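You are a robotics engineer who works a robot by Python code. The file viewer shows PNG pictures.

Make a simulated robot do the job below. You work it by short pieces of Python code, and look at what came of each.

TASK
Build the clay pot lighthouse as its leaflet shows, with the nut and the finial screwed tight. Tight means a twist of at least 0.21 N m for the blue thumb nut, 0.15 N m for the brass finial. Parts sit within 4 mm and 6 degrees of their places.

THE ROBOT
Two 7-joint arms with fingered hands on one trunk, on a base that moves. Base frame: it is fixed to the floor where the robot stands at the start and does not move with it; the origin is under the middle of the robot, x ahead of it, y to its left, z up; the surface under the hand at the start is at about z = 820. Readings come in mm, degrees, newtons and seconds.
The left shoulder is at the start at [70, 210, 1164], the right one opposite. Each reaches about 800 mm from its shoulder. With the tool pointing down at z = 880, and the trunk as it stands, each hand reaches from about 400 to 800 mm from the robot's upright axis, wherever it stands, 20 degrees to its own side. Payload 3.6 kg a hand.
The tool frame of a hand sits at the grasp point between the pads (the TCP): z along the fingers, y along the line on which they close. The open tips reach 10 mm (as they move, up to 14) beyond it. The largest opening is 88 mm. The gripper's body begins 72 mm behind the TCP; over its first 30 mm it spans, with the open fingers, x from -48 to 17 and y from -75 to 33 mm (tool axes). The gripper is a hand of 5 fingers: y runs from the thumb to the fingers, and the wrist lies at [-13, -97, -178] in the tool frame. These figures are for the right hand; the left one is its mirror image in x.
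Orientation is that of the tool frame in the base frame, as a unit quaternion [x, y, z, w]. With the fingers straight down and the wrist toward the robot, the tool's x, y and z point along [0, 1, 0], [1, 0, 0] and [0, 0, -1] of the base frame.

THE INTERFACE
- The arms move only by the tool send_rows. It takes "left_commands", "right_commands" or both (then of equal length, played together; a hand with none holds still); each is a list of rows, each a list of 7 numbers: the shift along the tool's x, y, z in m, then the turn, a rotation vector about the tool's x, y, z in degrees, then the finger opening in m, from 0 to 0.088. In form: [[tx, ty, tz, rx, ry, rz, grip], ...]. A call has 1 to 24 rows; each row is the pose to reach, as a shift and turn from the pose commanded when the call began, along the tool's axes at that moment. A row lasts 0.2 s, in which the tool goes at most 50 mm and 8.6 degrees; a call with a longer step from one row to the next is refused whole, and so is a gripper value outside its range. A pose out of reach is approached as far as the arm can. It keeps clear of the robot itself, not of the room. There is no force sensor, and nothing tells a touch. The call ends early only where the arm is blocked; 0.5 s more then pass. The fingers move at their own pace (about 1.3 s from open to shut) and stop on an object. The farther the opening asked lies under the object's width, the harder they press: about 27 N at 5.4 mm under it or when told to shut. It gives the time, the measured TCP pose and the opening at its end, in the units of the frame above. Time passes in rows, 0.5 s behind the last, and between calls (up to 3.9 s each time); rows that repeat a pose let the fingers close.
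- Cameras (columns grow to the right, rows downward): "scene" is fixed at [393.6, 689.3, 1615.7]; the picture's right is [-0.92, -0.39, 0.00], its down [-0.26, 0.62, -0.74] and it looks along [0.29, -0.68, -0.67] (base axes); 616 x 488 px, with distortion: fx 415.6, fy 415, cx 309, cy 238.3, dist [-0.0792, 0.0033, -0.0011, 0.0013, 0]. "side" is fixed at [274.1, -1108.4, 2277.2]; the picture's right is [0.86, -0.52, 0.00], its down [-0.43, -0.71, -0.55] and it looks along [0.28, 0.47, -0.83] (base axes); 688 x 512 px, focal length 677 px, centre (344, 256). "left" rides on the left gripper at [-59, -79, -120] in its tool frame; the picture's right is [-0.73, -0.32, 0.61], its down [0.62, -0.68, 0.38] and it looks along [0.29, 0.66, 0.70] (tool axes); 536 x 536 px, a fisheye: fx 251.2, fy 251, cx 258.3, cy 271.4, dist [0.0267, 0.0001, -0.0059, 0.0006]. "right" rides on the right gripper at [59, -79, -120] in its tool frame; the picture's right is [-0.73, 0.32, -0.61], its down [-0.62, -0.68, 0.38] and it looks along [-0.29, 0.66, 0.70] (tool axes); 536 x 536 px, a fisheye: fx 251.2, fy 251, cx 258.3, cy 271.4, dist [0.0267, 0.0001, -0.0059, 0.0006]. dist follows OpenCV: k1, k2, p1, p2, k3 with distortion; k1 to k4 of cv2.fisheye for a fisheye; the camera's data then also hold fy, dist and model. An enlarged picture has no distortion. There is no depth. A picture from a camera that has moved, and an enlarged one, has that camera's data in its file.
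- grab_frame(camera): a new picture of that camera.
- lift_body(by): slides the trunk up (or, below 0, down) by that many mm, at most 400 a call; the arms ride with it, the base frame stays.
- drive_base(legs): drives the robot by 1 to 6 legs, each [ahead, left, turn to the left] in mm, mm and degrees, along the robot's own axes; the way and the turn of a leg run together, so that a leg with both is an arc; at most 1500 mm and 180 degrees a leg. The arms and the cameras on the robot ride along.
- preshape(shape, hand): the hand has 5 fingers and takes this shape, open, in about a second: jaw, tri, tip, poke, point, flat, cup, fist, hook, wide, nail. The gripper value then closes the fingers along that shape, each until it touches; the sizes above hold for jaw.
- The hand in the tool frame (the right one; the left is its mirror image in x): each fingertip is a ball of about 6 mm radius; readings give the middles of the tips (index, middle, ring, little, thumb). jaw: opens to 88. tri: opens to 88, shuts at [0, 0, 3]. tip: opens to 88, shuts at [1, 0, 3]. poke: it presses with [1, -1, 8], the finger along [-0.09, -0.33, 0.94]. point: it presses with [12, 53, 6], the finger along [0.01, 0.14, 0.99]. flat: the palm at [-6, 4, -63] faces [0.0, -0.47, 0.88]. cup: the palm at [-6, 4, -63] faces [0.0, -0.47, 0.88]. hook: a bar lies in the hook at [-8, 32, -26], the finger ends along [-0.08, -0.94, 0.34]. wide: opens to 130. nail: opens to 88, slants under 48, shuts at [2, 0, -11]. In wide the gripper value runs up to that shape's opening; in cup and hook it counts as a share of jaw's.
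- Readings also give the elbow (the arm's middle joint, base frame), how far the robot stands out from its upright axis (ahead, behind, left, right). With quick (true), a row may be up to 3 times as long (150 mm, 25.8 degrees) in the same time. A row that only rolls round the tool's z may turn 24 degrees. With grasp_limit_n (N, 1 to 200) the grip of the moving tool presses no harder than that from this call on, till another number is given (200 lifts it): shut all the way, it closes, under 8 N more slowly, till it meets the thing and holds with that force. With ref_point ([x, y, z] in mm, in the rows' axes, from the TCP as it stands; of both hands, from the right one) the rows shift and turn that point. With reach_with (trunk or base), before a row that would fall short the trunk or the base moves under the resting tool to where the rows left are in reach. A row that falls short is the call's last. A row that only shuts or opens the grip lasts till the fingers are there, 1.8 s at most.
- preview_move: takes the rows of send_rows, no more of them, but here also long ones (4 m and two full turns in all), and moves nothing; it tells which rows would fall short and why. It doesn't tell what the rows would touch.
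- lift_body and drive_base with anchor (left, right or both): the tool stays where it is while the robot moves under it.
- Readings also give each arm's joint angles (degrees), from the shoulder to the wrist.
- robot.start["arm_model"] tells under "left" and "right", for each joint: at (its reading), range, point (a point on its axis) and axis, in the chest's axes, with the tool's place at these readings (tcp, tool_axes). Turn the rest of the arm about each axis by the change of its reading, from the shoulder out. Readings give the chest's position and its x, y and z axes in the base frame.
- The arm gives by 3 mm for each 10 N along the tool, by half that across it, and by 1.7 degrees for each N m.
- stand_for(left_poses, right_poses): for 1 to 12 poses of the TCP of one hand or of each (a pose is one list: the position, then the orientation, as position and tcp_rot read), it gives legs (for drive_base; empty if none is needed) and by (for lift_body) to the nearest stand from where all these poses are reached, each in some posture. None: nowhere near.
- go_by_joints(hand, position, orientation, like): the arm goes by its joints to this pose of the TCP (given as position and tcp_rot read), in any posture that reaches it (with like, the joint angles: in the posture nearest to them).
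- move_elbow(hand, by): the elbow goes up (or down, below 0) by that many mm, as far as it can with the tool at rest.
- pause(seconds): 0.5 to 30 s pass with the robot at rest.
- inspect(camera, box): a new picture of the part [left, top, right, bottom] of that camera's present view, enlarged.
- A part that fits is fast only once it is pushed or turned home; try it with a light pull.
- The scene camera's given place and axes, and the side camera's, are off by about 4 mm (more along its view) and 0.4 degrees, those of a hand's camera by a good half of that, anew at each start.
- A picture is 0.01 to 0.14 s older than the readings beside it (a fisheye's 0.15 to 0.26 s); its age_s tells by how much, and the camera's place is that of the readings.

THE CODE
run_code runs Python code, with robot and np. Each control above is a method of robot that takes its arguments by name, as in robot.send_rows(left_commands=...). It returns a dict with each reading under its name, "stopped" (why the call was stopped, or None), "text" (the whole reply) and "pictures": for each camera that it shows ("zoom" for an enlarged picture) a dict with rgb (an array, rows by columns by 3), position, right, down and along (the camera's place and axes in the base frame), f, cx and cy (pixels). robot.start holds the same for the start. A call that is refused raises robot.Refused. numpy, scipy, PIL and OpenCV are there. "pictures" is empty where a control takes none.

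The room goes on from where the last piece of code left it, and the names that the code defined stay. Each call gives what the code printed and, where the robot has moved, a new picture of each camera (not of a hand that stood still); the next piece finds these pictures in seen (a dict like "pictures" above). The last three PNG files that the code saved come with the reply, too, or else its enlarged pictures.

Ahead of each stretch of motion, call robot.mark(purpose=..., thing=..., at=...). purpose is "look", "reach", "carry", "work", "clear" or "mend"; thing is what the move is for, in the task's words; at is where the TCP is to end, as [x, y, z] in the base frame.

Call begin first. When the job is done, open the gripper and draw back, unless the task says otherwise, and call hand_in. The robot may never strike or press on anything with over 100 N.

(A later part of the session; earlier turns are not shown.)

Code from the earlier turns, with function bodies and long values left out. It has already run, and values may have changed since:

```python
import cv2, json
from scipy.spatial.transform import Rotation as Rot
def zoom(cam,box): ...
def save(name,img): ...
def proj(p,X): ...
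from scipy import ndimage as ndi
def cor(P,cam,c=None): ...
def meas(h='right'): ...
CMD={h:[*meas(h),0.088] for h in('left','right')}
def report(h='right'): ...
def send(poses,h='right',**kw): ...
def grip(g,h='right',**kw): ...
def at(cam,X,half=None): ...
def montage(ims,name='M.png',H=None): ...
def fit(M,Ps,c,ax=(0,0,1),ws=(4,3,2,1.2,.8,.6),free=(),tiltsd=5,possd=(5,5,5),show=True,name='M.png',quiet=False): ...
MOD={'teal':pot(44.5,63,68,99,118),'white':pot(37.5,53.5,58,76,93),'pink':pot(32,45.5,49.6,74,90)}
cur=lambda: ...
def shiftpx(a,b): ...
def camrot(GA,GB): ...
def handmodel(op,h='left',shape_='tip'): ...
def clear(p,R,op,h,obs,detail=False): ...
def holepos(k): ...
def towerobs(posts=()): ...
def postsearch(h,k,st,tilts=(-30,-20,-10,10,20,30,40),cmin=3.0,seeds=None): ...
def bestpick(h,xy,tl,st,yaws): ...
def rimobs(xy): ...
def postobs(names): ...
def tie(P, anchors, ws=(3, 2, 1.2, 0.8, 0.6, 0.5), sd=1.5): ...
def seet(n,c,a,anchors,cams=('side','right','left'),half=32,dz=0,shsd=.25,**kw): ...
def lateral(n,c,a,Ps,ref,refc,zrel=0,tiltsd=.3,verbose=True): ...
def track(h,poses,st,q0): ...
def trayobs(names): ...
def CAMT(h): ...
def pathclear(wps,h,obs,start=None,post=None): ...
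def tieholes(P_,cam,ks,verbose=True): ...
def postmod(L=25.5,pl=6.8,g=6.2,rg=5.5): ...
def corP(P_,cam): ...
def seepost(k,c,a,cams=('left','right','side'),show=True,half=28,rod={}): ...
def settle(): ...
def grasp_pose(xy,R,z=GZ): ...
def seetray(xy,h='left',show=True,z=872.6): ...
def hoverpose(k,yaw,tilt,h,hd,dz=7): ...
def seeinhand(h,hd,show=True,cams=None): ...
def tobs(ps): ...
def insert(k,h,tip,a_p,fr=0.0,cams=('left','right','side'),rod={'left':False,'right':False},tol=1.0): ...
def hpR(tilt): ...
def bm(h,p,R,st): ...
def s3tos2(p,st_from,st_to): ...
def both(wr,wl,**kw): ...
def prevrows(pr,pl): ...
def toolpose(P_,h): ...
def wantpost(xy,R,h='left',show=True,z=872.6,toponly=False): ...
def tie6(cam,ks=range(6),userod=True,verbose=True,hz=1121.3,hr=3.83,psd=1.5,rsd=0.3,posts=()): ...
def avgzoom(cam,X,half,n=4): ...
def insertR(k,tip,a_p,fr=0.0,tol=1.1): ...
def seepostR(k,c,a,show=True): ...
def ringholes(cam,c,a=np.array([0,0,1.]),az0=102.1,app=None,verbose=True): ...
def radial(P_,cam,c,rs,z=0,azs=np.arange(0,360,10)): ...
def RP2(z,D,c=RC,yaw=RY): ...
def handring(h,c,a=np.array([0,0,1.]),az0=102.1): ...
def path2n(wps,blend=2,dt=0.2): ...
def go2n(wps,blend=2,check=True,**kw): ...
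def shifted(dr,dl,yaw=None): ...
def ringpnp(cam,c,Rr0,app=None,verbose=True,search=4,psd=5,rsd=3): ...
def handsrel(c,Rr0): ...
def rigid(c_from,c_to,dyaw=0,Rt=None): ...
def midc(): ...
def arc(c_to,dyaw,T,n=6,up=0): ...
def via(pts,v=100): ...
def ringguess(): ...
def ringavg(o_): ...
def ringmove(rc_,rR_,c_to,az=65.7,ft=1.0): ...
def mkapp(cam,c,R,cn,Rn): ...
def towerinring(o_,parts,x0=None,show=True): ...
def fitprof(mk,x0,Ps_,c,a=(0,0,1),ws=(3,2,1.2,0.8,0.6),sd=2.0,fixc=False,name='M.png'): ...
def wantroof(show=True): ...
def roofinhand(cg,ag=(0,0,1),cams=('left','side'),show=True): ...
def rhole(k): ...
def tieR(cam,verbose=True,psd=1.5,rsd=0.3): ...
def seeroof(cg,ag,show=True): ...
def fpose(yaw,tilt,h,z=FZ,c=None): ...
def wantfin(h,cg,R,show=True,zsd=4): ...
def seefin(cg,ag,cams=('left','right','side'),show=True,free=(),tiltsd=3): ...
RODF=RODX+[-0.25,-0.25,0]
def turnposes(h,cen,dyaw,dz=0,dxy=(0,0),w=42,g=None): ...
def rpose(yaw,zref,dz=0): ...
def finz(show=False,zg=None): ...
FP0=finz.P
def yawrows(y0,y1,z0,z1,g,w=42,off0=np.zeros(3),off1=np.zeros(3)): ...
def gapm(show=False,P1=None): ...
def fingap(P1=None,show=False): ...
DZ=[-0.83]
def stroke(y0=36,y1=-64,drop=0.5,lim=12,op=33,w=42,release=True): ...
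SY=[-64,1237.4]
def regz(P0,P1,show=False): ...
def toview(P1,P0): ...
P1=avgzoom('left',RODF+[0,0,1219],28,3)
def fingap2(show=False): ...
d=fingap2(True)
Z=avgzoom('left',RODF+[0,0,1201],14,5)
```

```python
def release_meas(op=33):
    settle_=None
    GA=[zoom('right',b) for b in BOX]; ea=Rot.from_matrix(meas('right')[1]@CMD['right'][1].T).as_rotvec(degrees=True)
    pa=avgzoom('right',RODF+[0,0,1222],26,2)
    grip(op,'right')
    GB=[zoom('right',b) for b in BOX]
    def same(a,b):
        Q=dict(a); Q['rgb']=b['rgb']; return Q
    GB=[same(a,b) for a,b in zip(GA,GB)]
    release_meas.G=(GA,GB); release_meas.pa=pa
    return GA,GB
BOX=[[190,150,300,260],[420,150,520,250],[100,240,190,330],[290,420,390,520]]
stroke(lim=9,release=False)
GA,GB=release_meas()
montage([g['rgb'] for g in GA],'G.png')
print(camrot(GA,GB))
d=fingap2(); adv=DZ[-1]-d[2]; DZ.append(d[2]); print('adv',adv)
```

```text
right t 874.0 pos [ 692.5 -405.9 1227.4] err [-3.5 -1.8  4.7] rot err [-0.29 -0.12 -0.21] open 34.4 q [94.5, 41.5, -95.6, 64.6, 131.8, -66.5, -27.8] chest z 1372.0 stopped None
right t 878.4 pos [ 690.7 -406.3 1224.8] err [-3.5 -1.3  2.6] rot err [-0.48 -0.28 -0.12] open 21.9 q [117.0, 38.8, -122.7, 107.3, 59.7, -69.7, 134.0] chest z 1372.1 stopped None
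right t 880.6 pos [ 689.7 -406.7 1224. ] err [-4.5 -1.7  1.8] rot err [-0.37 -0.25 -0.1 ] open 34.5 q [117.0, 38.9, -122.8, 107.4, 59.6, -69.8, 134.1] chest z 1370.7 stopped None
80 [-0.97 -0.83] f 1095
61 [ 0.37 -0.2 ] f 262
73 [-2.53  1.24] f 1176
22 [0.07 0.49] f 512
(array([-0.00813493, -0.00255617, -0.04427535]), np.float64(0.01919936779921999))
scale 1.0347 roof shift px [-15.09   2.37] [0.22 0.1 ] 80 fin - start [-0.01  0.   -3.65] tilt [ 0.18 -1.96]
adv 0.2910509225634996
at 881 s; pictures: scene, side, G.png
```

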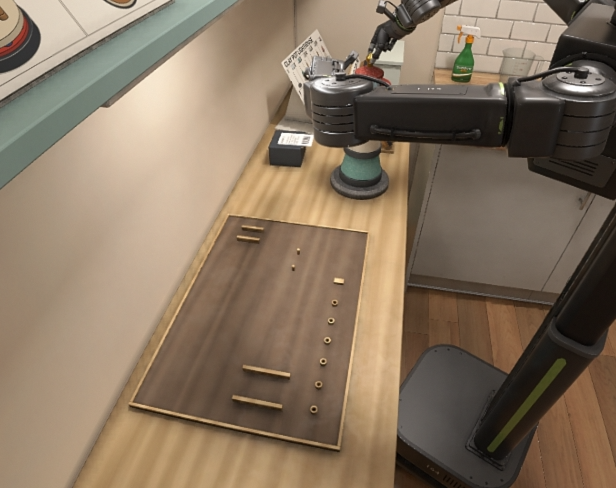

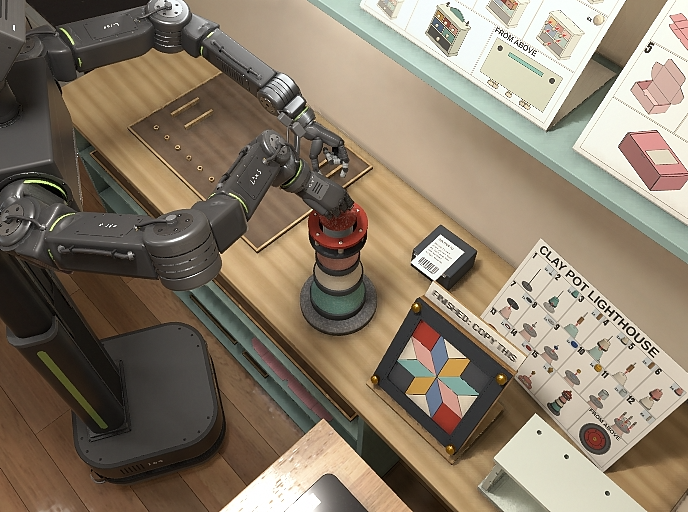

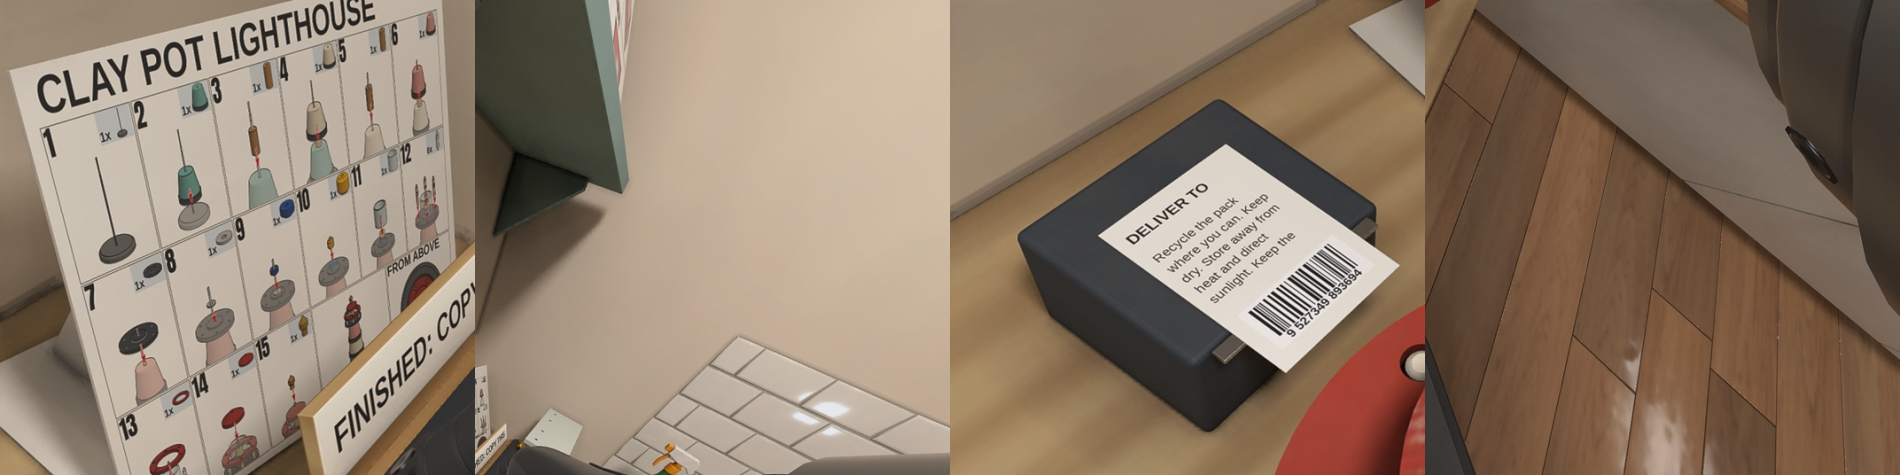

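```python
stroke(lim=9,release=False)
GA,GB=release_meas()
print(camrot(GA,GB))
d=fingap2(); adv=DZ[-1]-d[2]; DZ.append(d[2]); print('adv',adv)
Z=avgzoom('left',RODF+[0,0,1201],14,5); montage([fingap.Q['rgb'],np.clip((Z['rgb']/255.)**0.7*255*1.2,0,255).astype(np.uint8)],'a.png')
```

```text
right t 883.8 pos [ 691.2 -405.7 1224.9] err [-4.8 -1.6  2.5] rot err [-0.34 -0.22 -0.23] open 34.5 q [93.6, 41.5, -94.2, 64.3, 130.9, -66.9, -27.8] chest z 1371.1 stopped None
right t 887.4 pos [ 691.1 -406.7 1224.3] err [-3.1 -1.7  2.4] rot err [-0.05 -0.18 -0.03] open 22.0 q [116.4, 39.3, -122.0, 107.4, 59.4, -70.0, 133.7] chest z 1371.1 stopped None
right t 889.2 pos [ 690.9 -406.2 1224.4] err [-3.3 -1.2  2.5] rot err [-0.13 -0.2  -0.16] open 33.5 q [116.3, 39.3, -122.0, 107.4, 59.5, -70.2, 133.6] chest z 1371.1 stopped None
77 [-7.45  8.79] f 1095
61 [-10.37  -4.99] f 262
69 [-28.47   0.74] f 1176
20 [ -3.67 -17.56] f 512
(array([-0.07558667,  0.24560817, -1.97167065]), np.float64(0.11176454532972295))
scale 1.0347 roof shift px [-16.68   2.1 ] [0.31 0.2 ] 80 fin - start [-0.32  0.   -3.81] tilt [ 0.15 -1.9 ]
adv 0.16132024351873042
at 889 s; pictures: scene, side, a.png
```

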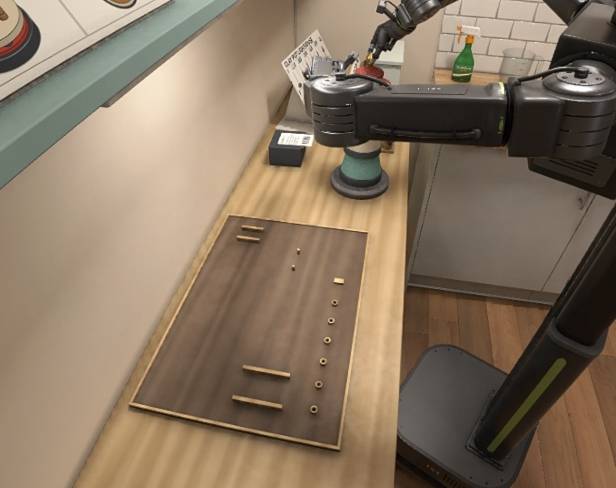

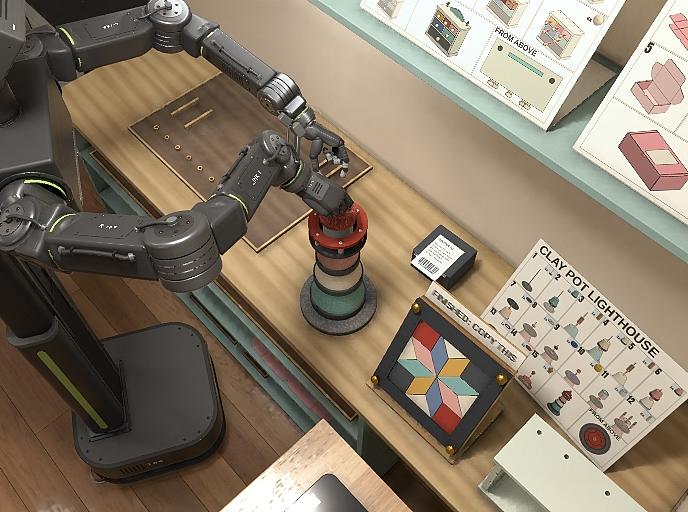

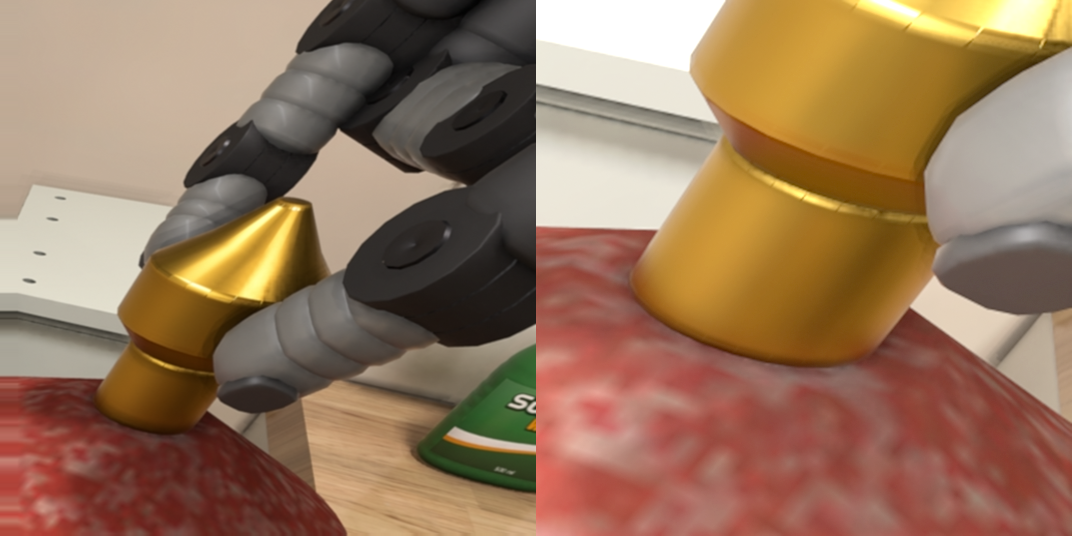

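```python
zf=1238.8-3.81-0.3
robot.mark(purpose='work',thing='brass finial',at=[float(v) for v in rpose(-20,zf)[0]])
send(yawrows(SY[0],5,SY[1],zf,33,off0=np.array([0.25,-0.3,0])),'right'); SY[:]=[5,zf]
settle()
w_=wantfin('right',np.array([RODF[0],RODF[1],1235.0]),CMD['right'][1],show=False)
L0=avgzoom('left',RODF+[0,0,1219],28,4); LW0=zoom('left',[120,120,420,420]); R0=avgzoom('right',RODF+[0,0,1226],20,4)
S0=at('side',RODF+[0,0,860],90)
montage([L0['rgb'],R0['rgb'],S0['rgb']],'a.png')
```

```text
right t 891.8 pos [ 691.  -405.7 1225.3] err [-4.6 -1.   3.3] rot err [ 0.13 -0.31 -0.01] open 33.3 q [104.1, 51.4, -108.9, 88.3, 112.6, -40.6, 16.6] chest z 1373.3 stopped None
fit [ 691.06 -405.55 1235.62] axis tilt [-0.  0.] inl [('right', 115, 138)]
want [ 0.49  0.61 -0.92] perp 0.57 along 0.54 tcp-cmd [-4.17 -2.63  3.95]
at 892 s; pictures: scene, right, side, a.png
```

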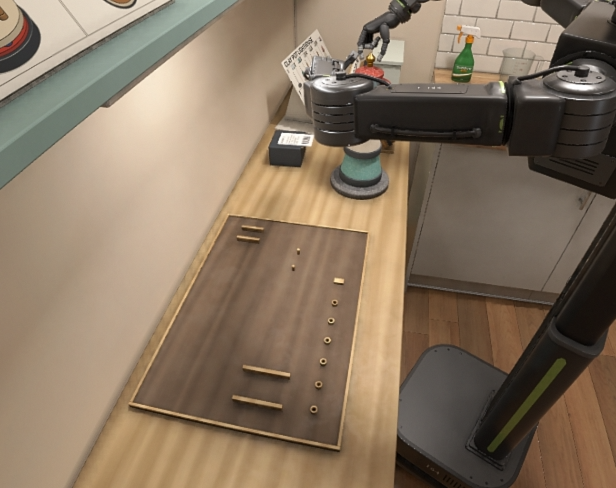

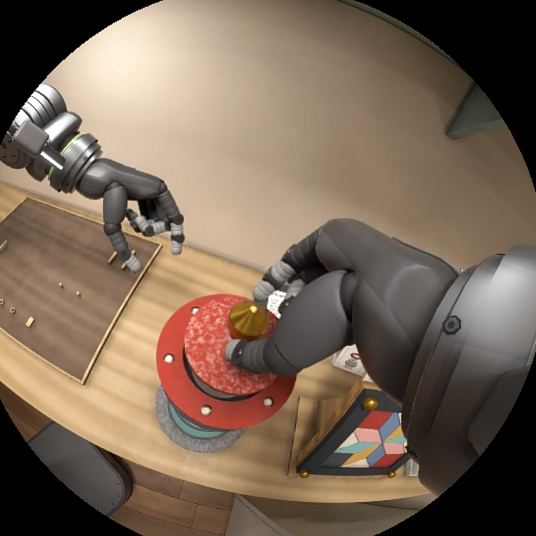

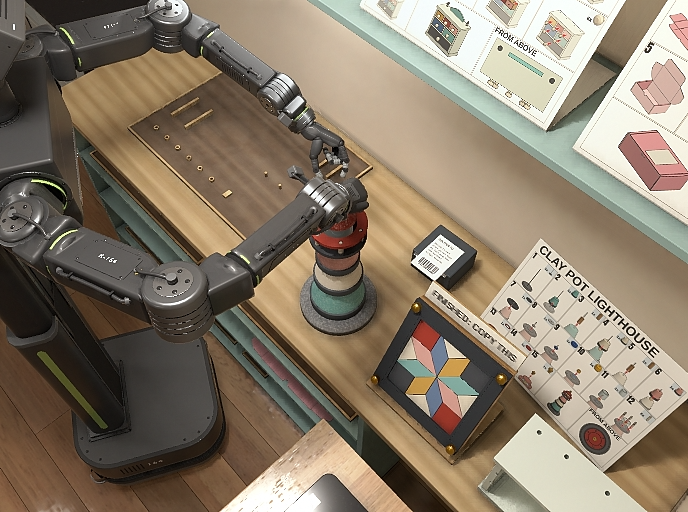

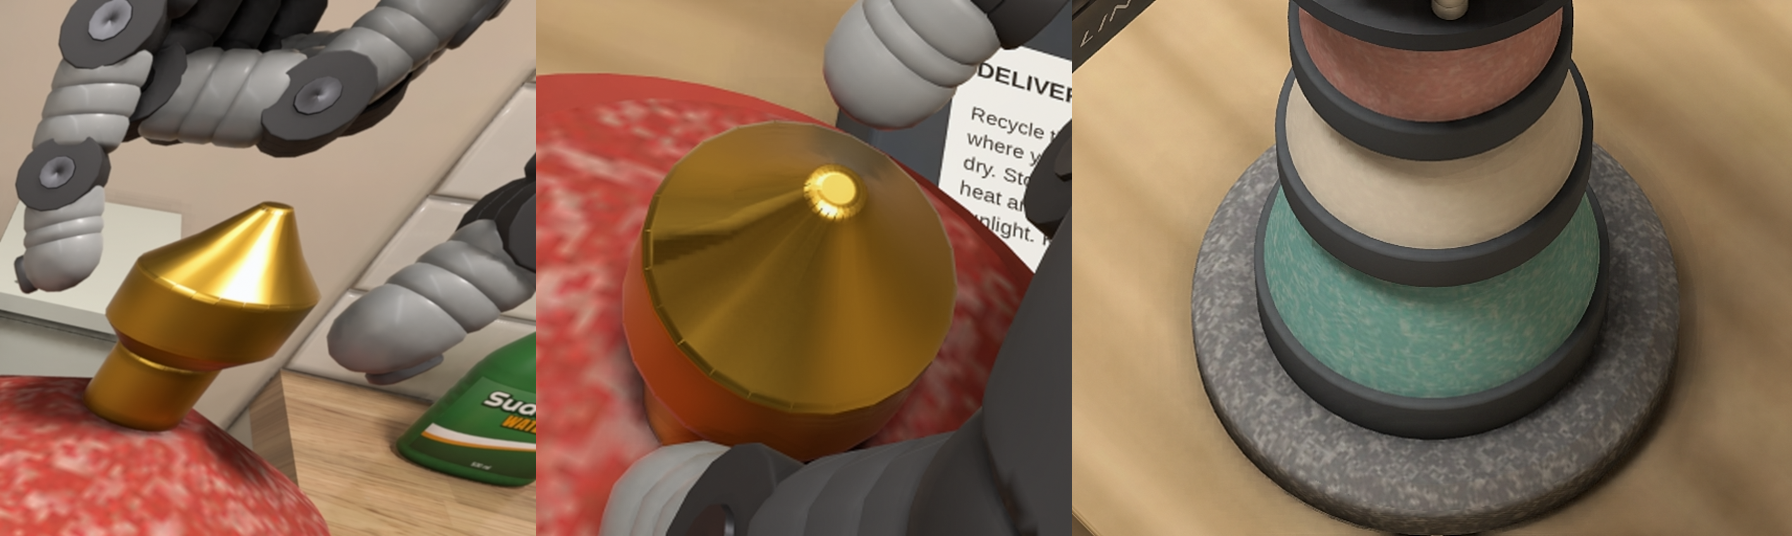

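```python
oo=np.array([0.3,0.4,-0.4])
p,R,_=CMD['right']
send([(p+oo,R,0.033),(p+oo,R,0.012)]+yawrows(5,-15,zf,zf,12,w=25,off0=oo,off1=np.array([0.2,0.1,-0.4])),'right',grasp_limit_n=14); SY[:]=[-15,zf]
settle(); report('right')
L1=avgzoom('left',RODF+[0,0,1219],28,4); R1=avgzoom('right',RODF+[0,0,1226],20,4)
S1=at('side',RODF+[0,0,860],90)
d=fingap2()
print('base shift px',np.median(np.subtract(*shiftpx(S0,S1)[::-1]),0))
montage([L1['rgb'],R1['rgb'],S1['rgb']],'a.png')
```

```text
right t 894.5 pos [ 691.7 -407.5 1223.6] err [-3.6 -2.7  2. ] rot err [ 0.1  -0.07  0.04] open 21.9 q [113.8, 51.2, -121.2, 99.3, 85.2, -34.8, 61.8] chest z 1374.7 stopped None
right t 895.0 pos [ 691.7 -407.5 1223.6] err [-3.6 -2.7  2. ] rot err [-0.06 -0.09  0.19] open 21.9 q [113.8, 51.1, -121.1, 99.3, 85.3, -34.8, 61.6] chest z 1374.8 stopped None
Traceback (most recent call last):
  File "code297", line 6, in <module>
    S1=at('side',RODF+[0,0,860],90)
  File "code18", line 10, in at
    Pb=base_pic(cam); Q=cor(Pb,cam); Hh,Ww=Pb['rgb'].shape[:2]; u,v=proj(Q,X)[0]
  File "code18", line 6, in base_pic
    if cam in('scene','side'): return S0[cam]
                                      ~~^^^^^
KeyError: 'side'
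at 895 s; pictures: scene, right, side, 2881_zoom.png, 2882_zoom.png, 2883_zoom.png
```

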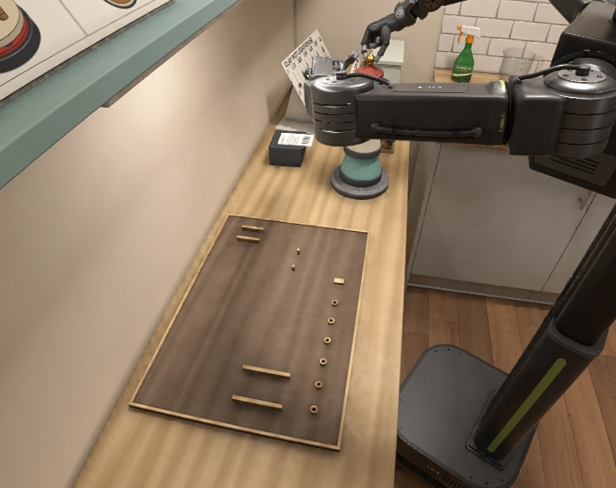

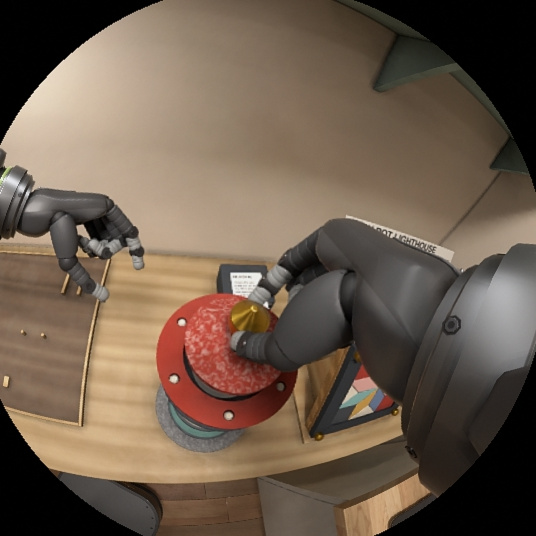

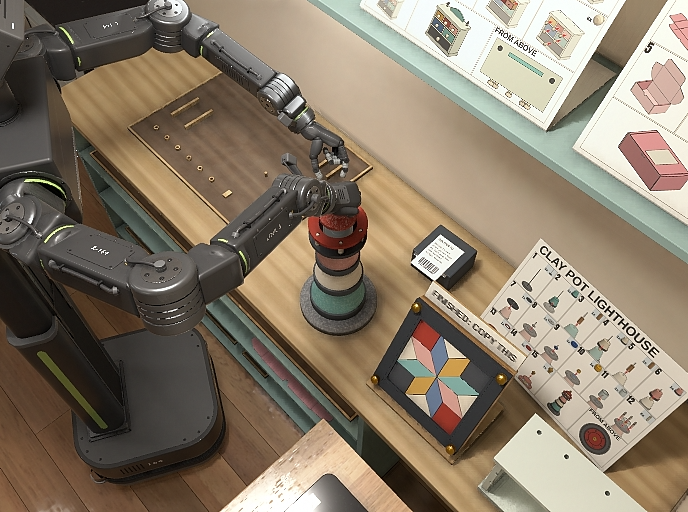

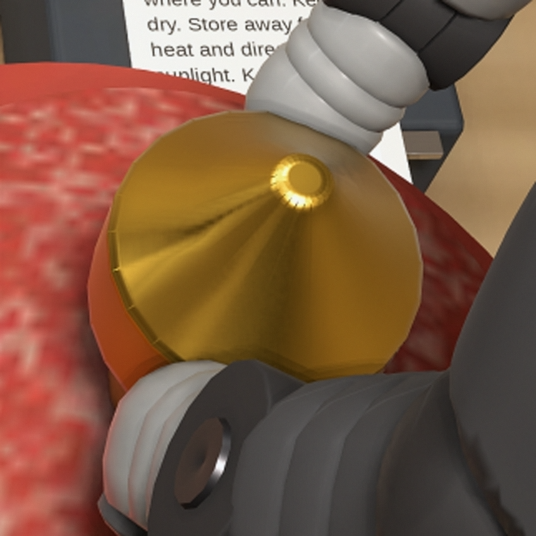

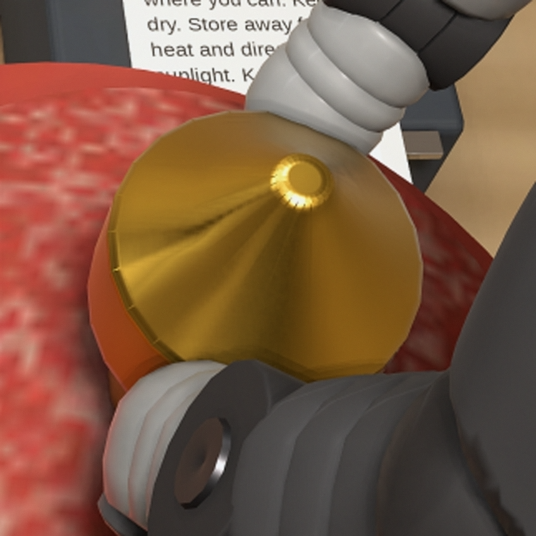

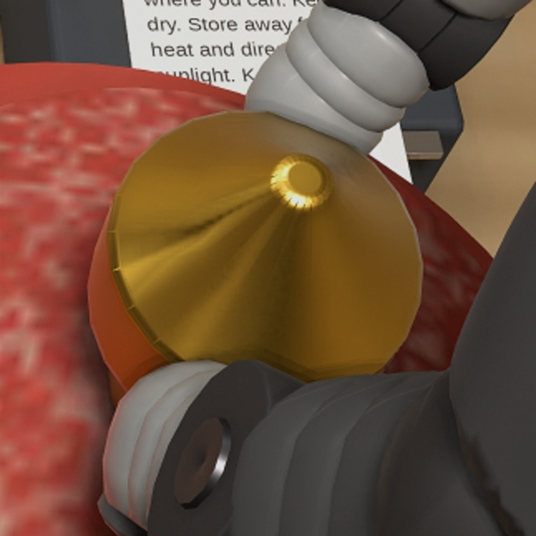

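```python
SB0=S0; S0=robot.start['pictures']
SB1=at('side',RODF+[0,0,860],90)
d=fingap2()
print('base shift px',np.median(np.subtract(*shiftpx(SB0,SB1)[::-1]),0))
def unwrap(P,cam,show=None):
    r_=fit(MOD['fin'],[P],[RODF[0],RODF[1],1235.0 if cam=='right' else 1233.2],(0,0,1) if cam=='right' else (0.002,-0.034,1),tiltsd=0.3,possd=(4,4,4),show=False,quiet=True)
    c,ax=r_[0],r_[1]; Rm=Rot.align_vectors([ax],[[0,0,1]])[0].as_matrix()
    a=np.radians(np.arange(0,360,0.25)); s=np.arange(-2,2.01,0.05)
    rz=np.stack([12.25+np.minimum(0,s)*0.7,-8.7-np.where(s<0,s*0.7,s)],1)
    X=np.stack([np.outer(rz[:,0],np.cos(a)),np.outer(rz[:,0],np.sin(a)),np.repeat(rz[:,1:],len(a),1)],-1).reshape(-1,3)
    uv=proj(cor(P,cam),c+X@Rm.T).reshape(len(s),len(a),2).astype(np.float32)
    return cv2.remap(P['rgb'],uv[...,0],uv[...,1],cv2.INTER_CUBIC)
U=[unwrap(L0,'left'),unwrap(L1,'left'),unwrap(R0,'right'),unwrap(R1,'right')]
save('U.png',np.vstack([U[0][:,80:640],U[1][:,80:640]]).repeat(2,0).repeat(3,1))
save('V.png',np.vstack([U[2][:,300:860],U[3][:,300:860]]).repeat(2,0).repeat(3,1))
montage([L0['rgb'],L1['rgb'],SB1['rgb']],'a.png')
```

```text
scale 1.0170 roof shift px [-15.56   0.9 ] [0.28 0.28] 80 fin - start [-0.04 -0.   -3.83] tilt [ 0.63 -1.69]
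base shift px [-0.01226807 -0.00452423]
at 895 s; pictures: U.png, V.png, a.png
```

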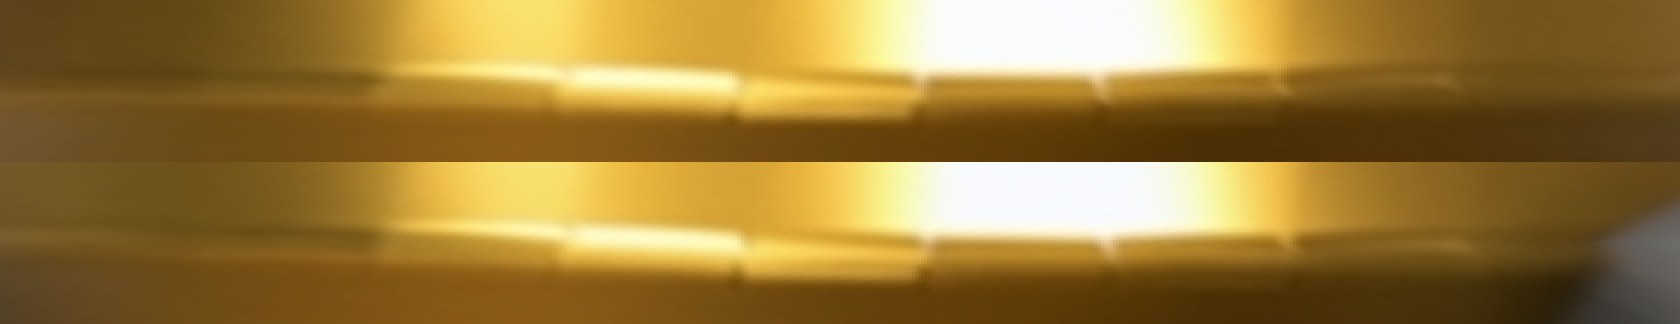

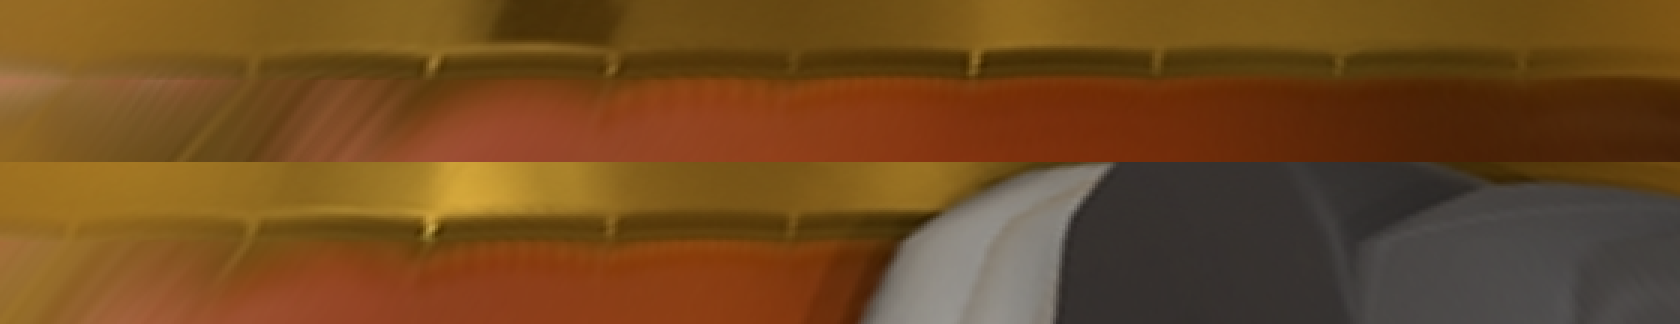

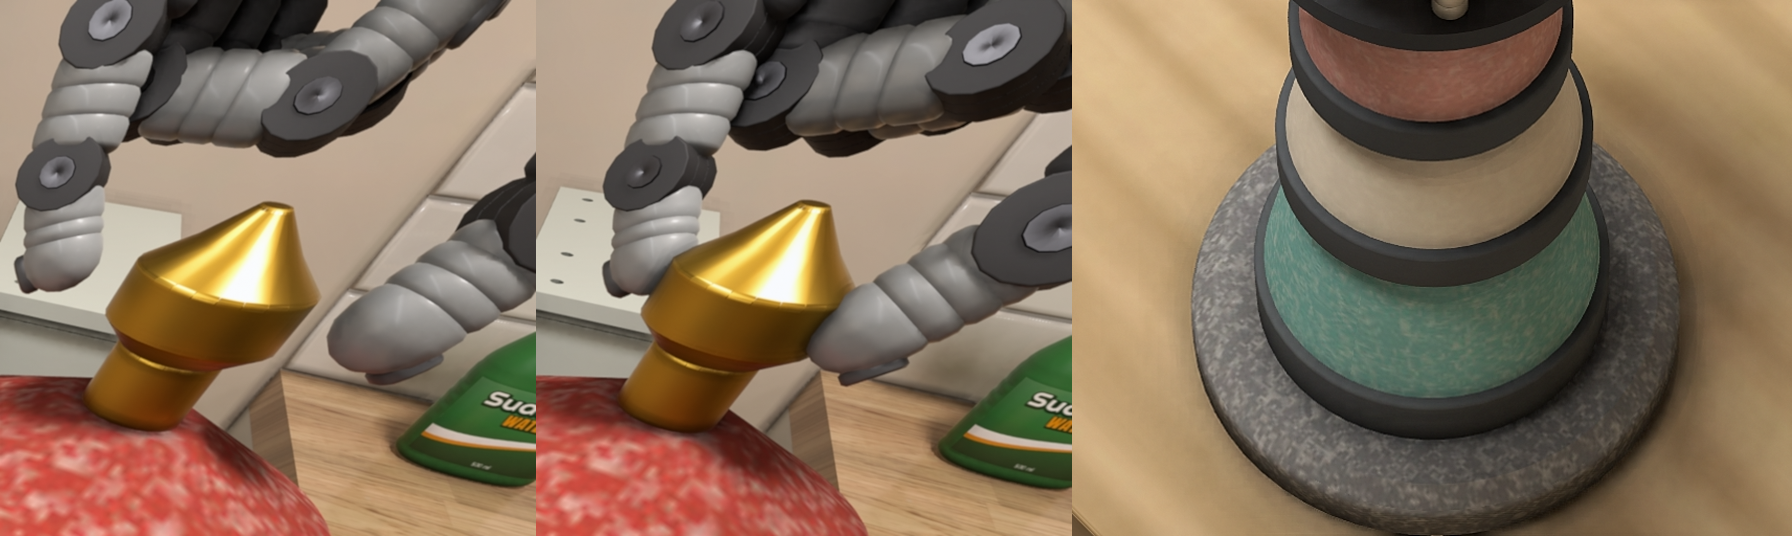

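```python
o2=np.array([0.2,0.1,-0.4])
send(yawrows(-15,-23,zf,zf,12,w=20,off0=o2,off1=o2),'right'); SY[:]=[-23,zf]
settle(); report('right')
L2=avgzoom('left',RODF+[0,0,1219],28,4); R2=avgzoom('right',RODF+[0,0,1226],20,4)
SB2=at('side',RODF+[0,0,860],90)
d=fingap2()
print('base shift px',np.median(np.subtract(*shiftpx(SB0,SB2)[::-1]),0))
U+=[unwrap(L2,'left'),unwrap(R2,'right')]
save('U.png',np.vstack([U[1][:,80:640],U[4][:,80:640],U[3][:,300:860],U[5][:,300:860]]).repeat(2,0).repeat(3,1))
montage([R1['rgb'],R2['rgb'],L2['rgb']],'a.png')
```

```text
right t 896.2 pos [ 691.4 -407.6 1223.5] err [-3.7 -2.8  1.9] rot err [-0.29 -0.13 -0.06] open 22.0 q [116.4, 50.0, -123.9, 102.7, 74.0, -37.6, 80.2] chest z 1374.0 stopped None
right t 896.7 pos [ 691.4 -407.9 1223.3] err [-3.7 -3.1  1.7] rot err [-0.38 -0.19 -0.08] open 22.0 q [116.4, 50.0, -123.9, 102.7, 74.0, -37.6, 80.2] chest z 1374.0 stopped None
scale 1.0170 roof shift px [-17.12   0.9 ] [0.35 0.33] 80 fin - start [-0.16 -0.   -3.8 ] tilt [ 0.54 -1.35]
base shift px [-0.06319427 -0.02471924]
at 897 s; pictures: scene, right, side, U.png, a.png
```

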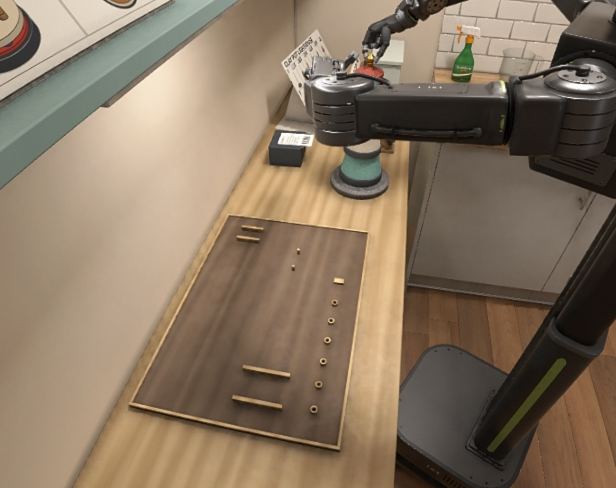

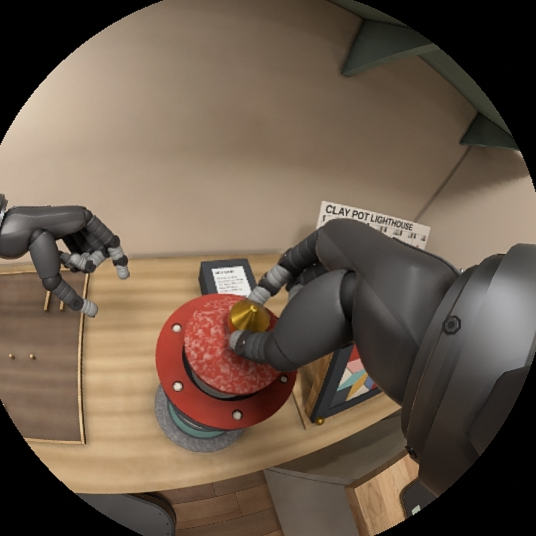

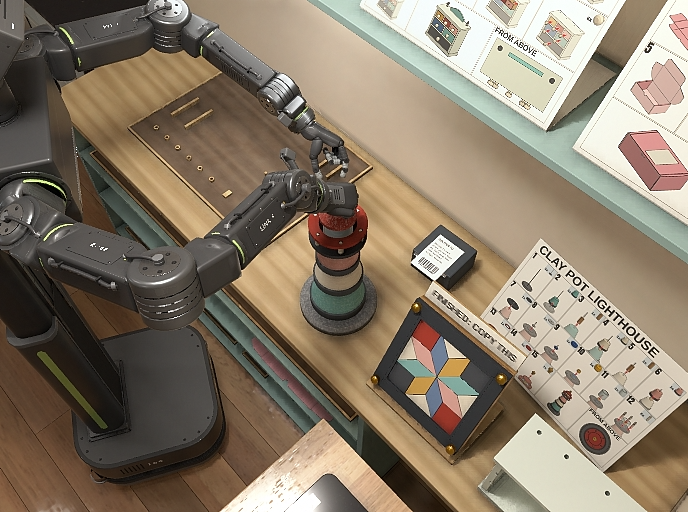

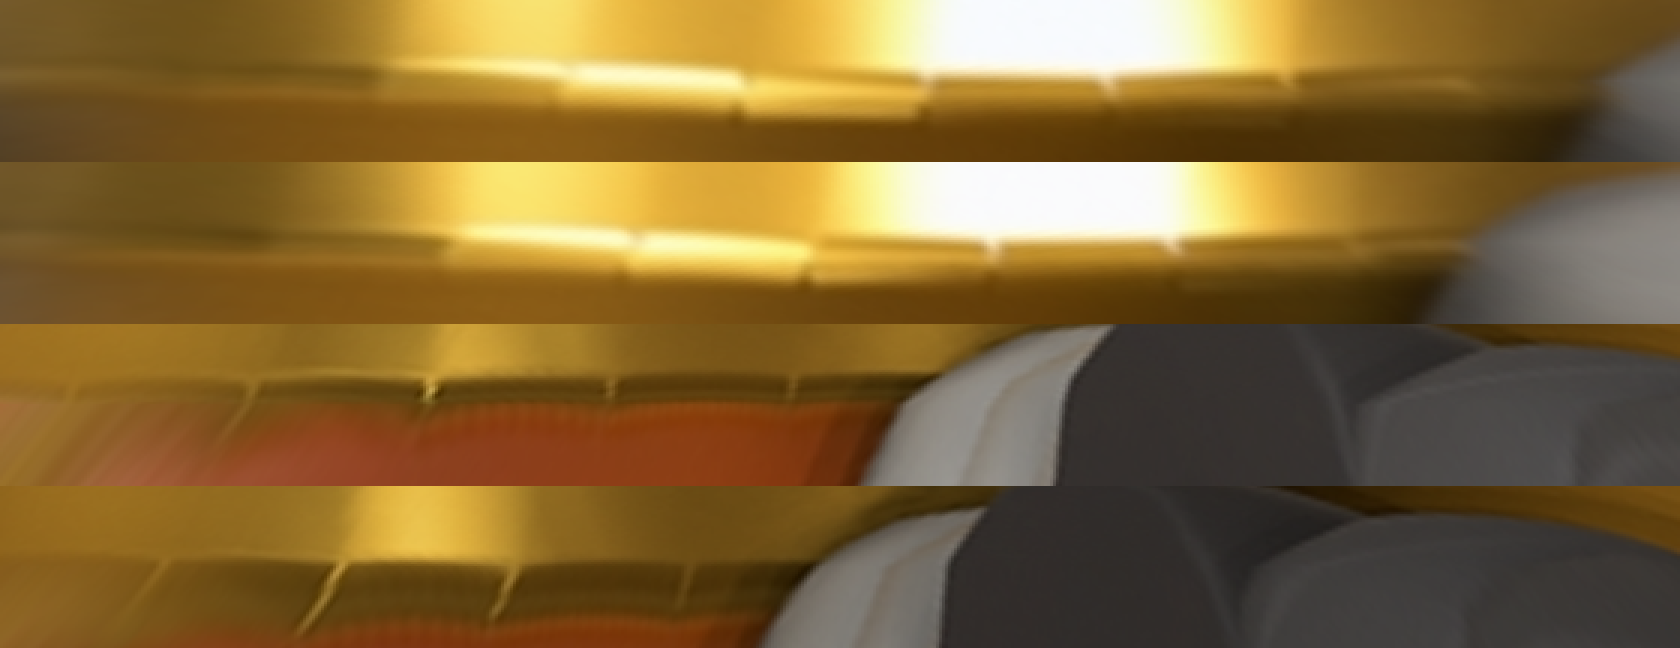

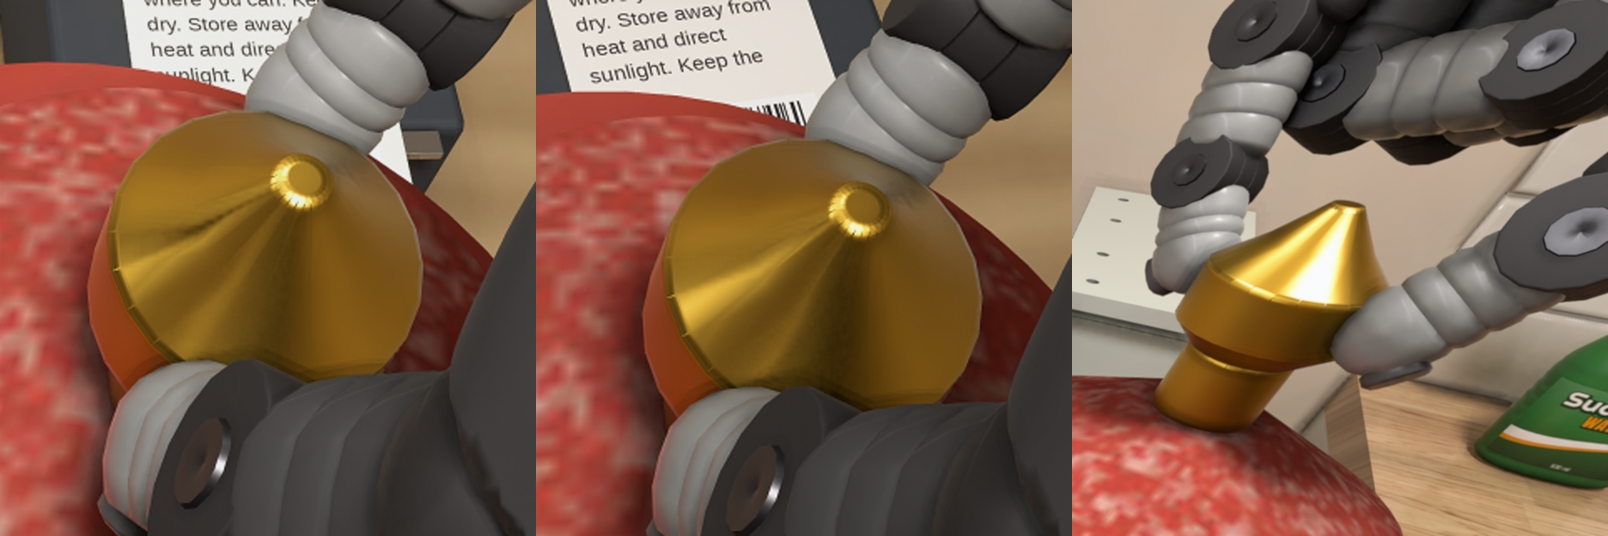

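```python
def phase(Uim,lo,hi):
    g=Uim.astype(float).mean(-1)[30:56,lo*4:hi*4]; 
    dg=np.abs(np.gradient(ndi.gaussian_filter1d(np.log(g+20),1.5,axis=1),axis=1)).mean(0); dg=np.minimum(dg,np.percentile(dg,97))
    a=np.arange(lo*4,hi*4)/4; ph=np.arange(0,15,0.1)
    sc=[(dg*np.exp(-(((a-p_+7.5)%15-7.5)/0.9)**2)).sum() for p_ in ph]; return ph[int(np.argmax(sc))]
print([round(phase(U[i],55,135),1) for i in (0,1,4)],[round(phase(U[i],80,135),1) for i in (2,3,5)])
def tighten(dy,w=20):
    y0=SY[0]; send(yawrows(y0,y0-dy,zf,zf,12,w=w,off0=o2,off1=o2),'right'); SY[0]=y0-dy
    settle(); report('right')
    L=avgzoom('left',RODF+[0,0,1219],28,4); Rr_=avgzoom('right',RODF+[0,0,1226],20,4)
    SB=at('side',RODF+[0,0,860],90); fingap2()
    print('base shift px',np.median(np.subtract(*shiftpx(SB0,SB)[::-1]),0))
    ul,ur=unwrap(L,'left'),unwrap(Rr_,'right'); print('yaw',SY[0],'phase left',round(phase(ul,50,120),1),'right',round(phase(ur,int(103+SY[0]),int(150+SY[0])),1))
    U.extend([ul,ur]); save('U.png',np.vstack([U[-4][:,80:640],U[-2][:,80:640],U[-3][:,200:760],U[-1][:,200:760]]).repeat(2,0).repeat(3,1))
    montage([Rr_['rgb'],L['rgb']],'a.png')
tighten(18)
```

```text
[np.float64(6.5), np.float64(6.9), np.float64(12.5)] [np.float64(5.9), np.float64(5.8), np.float64(12.6)]
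right t 898.2 pos [ 691.4 -407.2 1223.5] err [-3.3 -2.4  1.9] rot err [0.06 0.05 0.06] open 22.0 q [116.7, 46.8, -123.5, 107.2, 60.4, -51.0, 109.4] chest z 1375.0 stopped None
right t 898.7 pos [ 691.3 -407.3 1223.5] err [-3.4 -2.5  1.9] rot err [0.06 0.05 0.06] open 22.4 q [116.7, 46.8, -123.5, 107.2, 60.4, -51.0, 109.4] chest z 1375.0 stopped None
scale 1.0170 roof shift px [-17.22   0.34] [0.41 0.45] 80 fin - start [-0.33  0.   -3.88] tilt [ 0.39 -1.2 ]
base shift px [-6.7513924 -3.1290436]
yaw -41 phase left 13.3 right 13.8
at 899 s; pictures: scene, right, side, U.png, a.png
```

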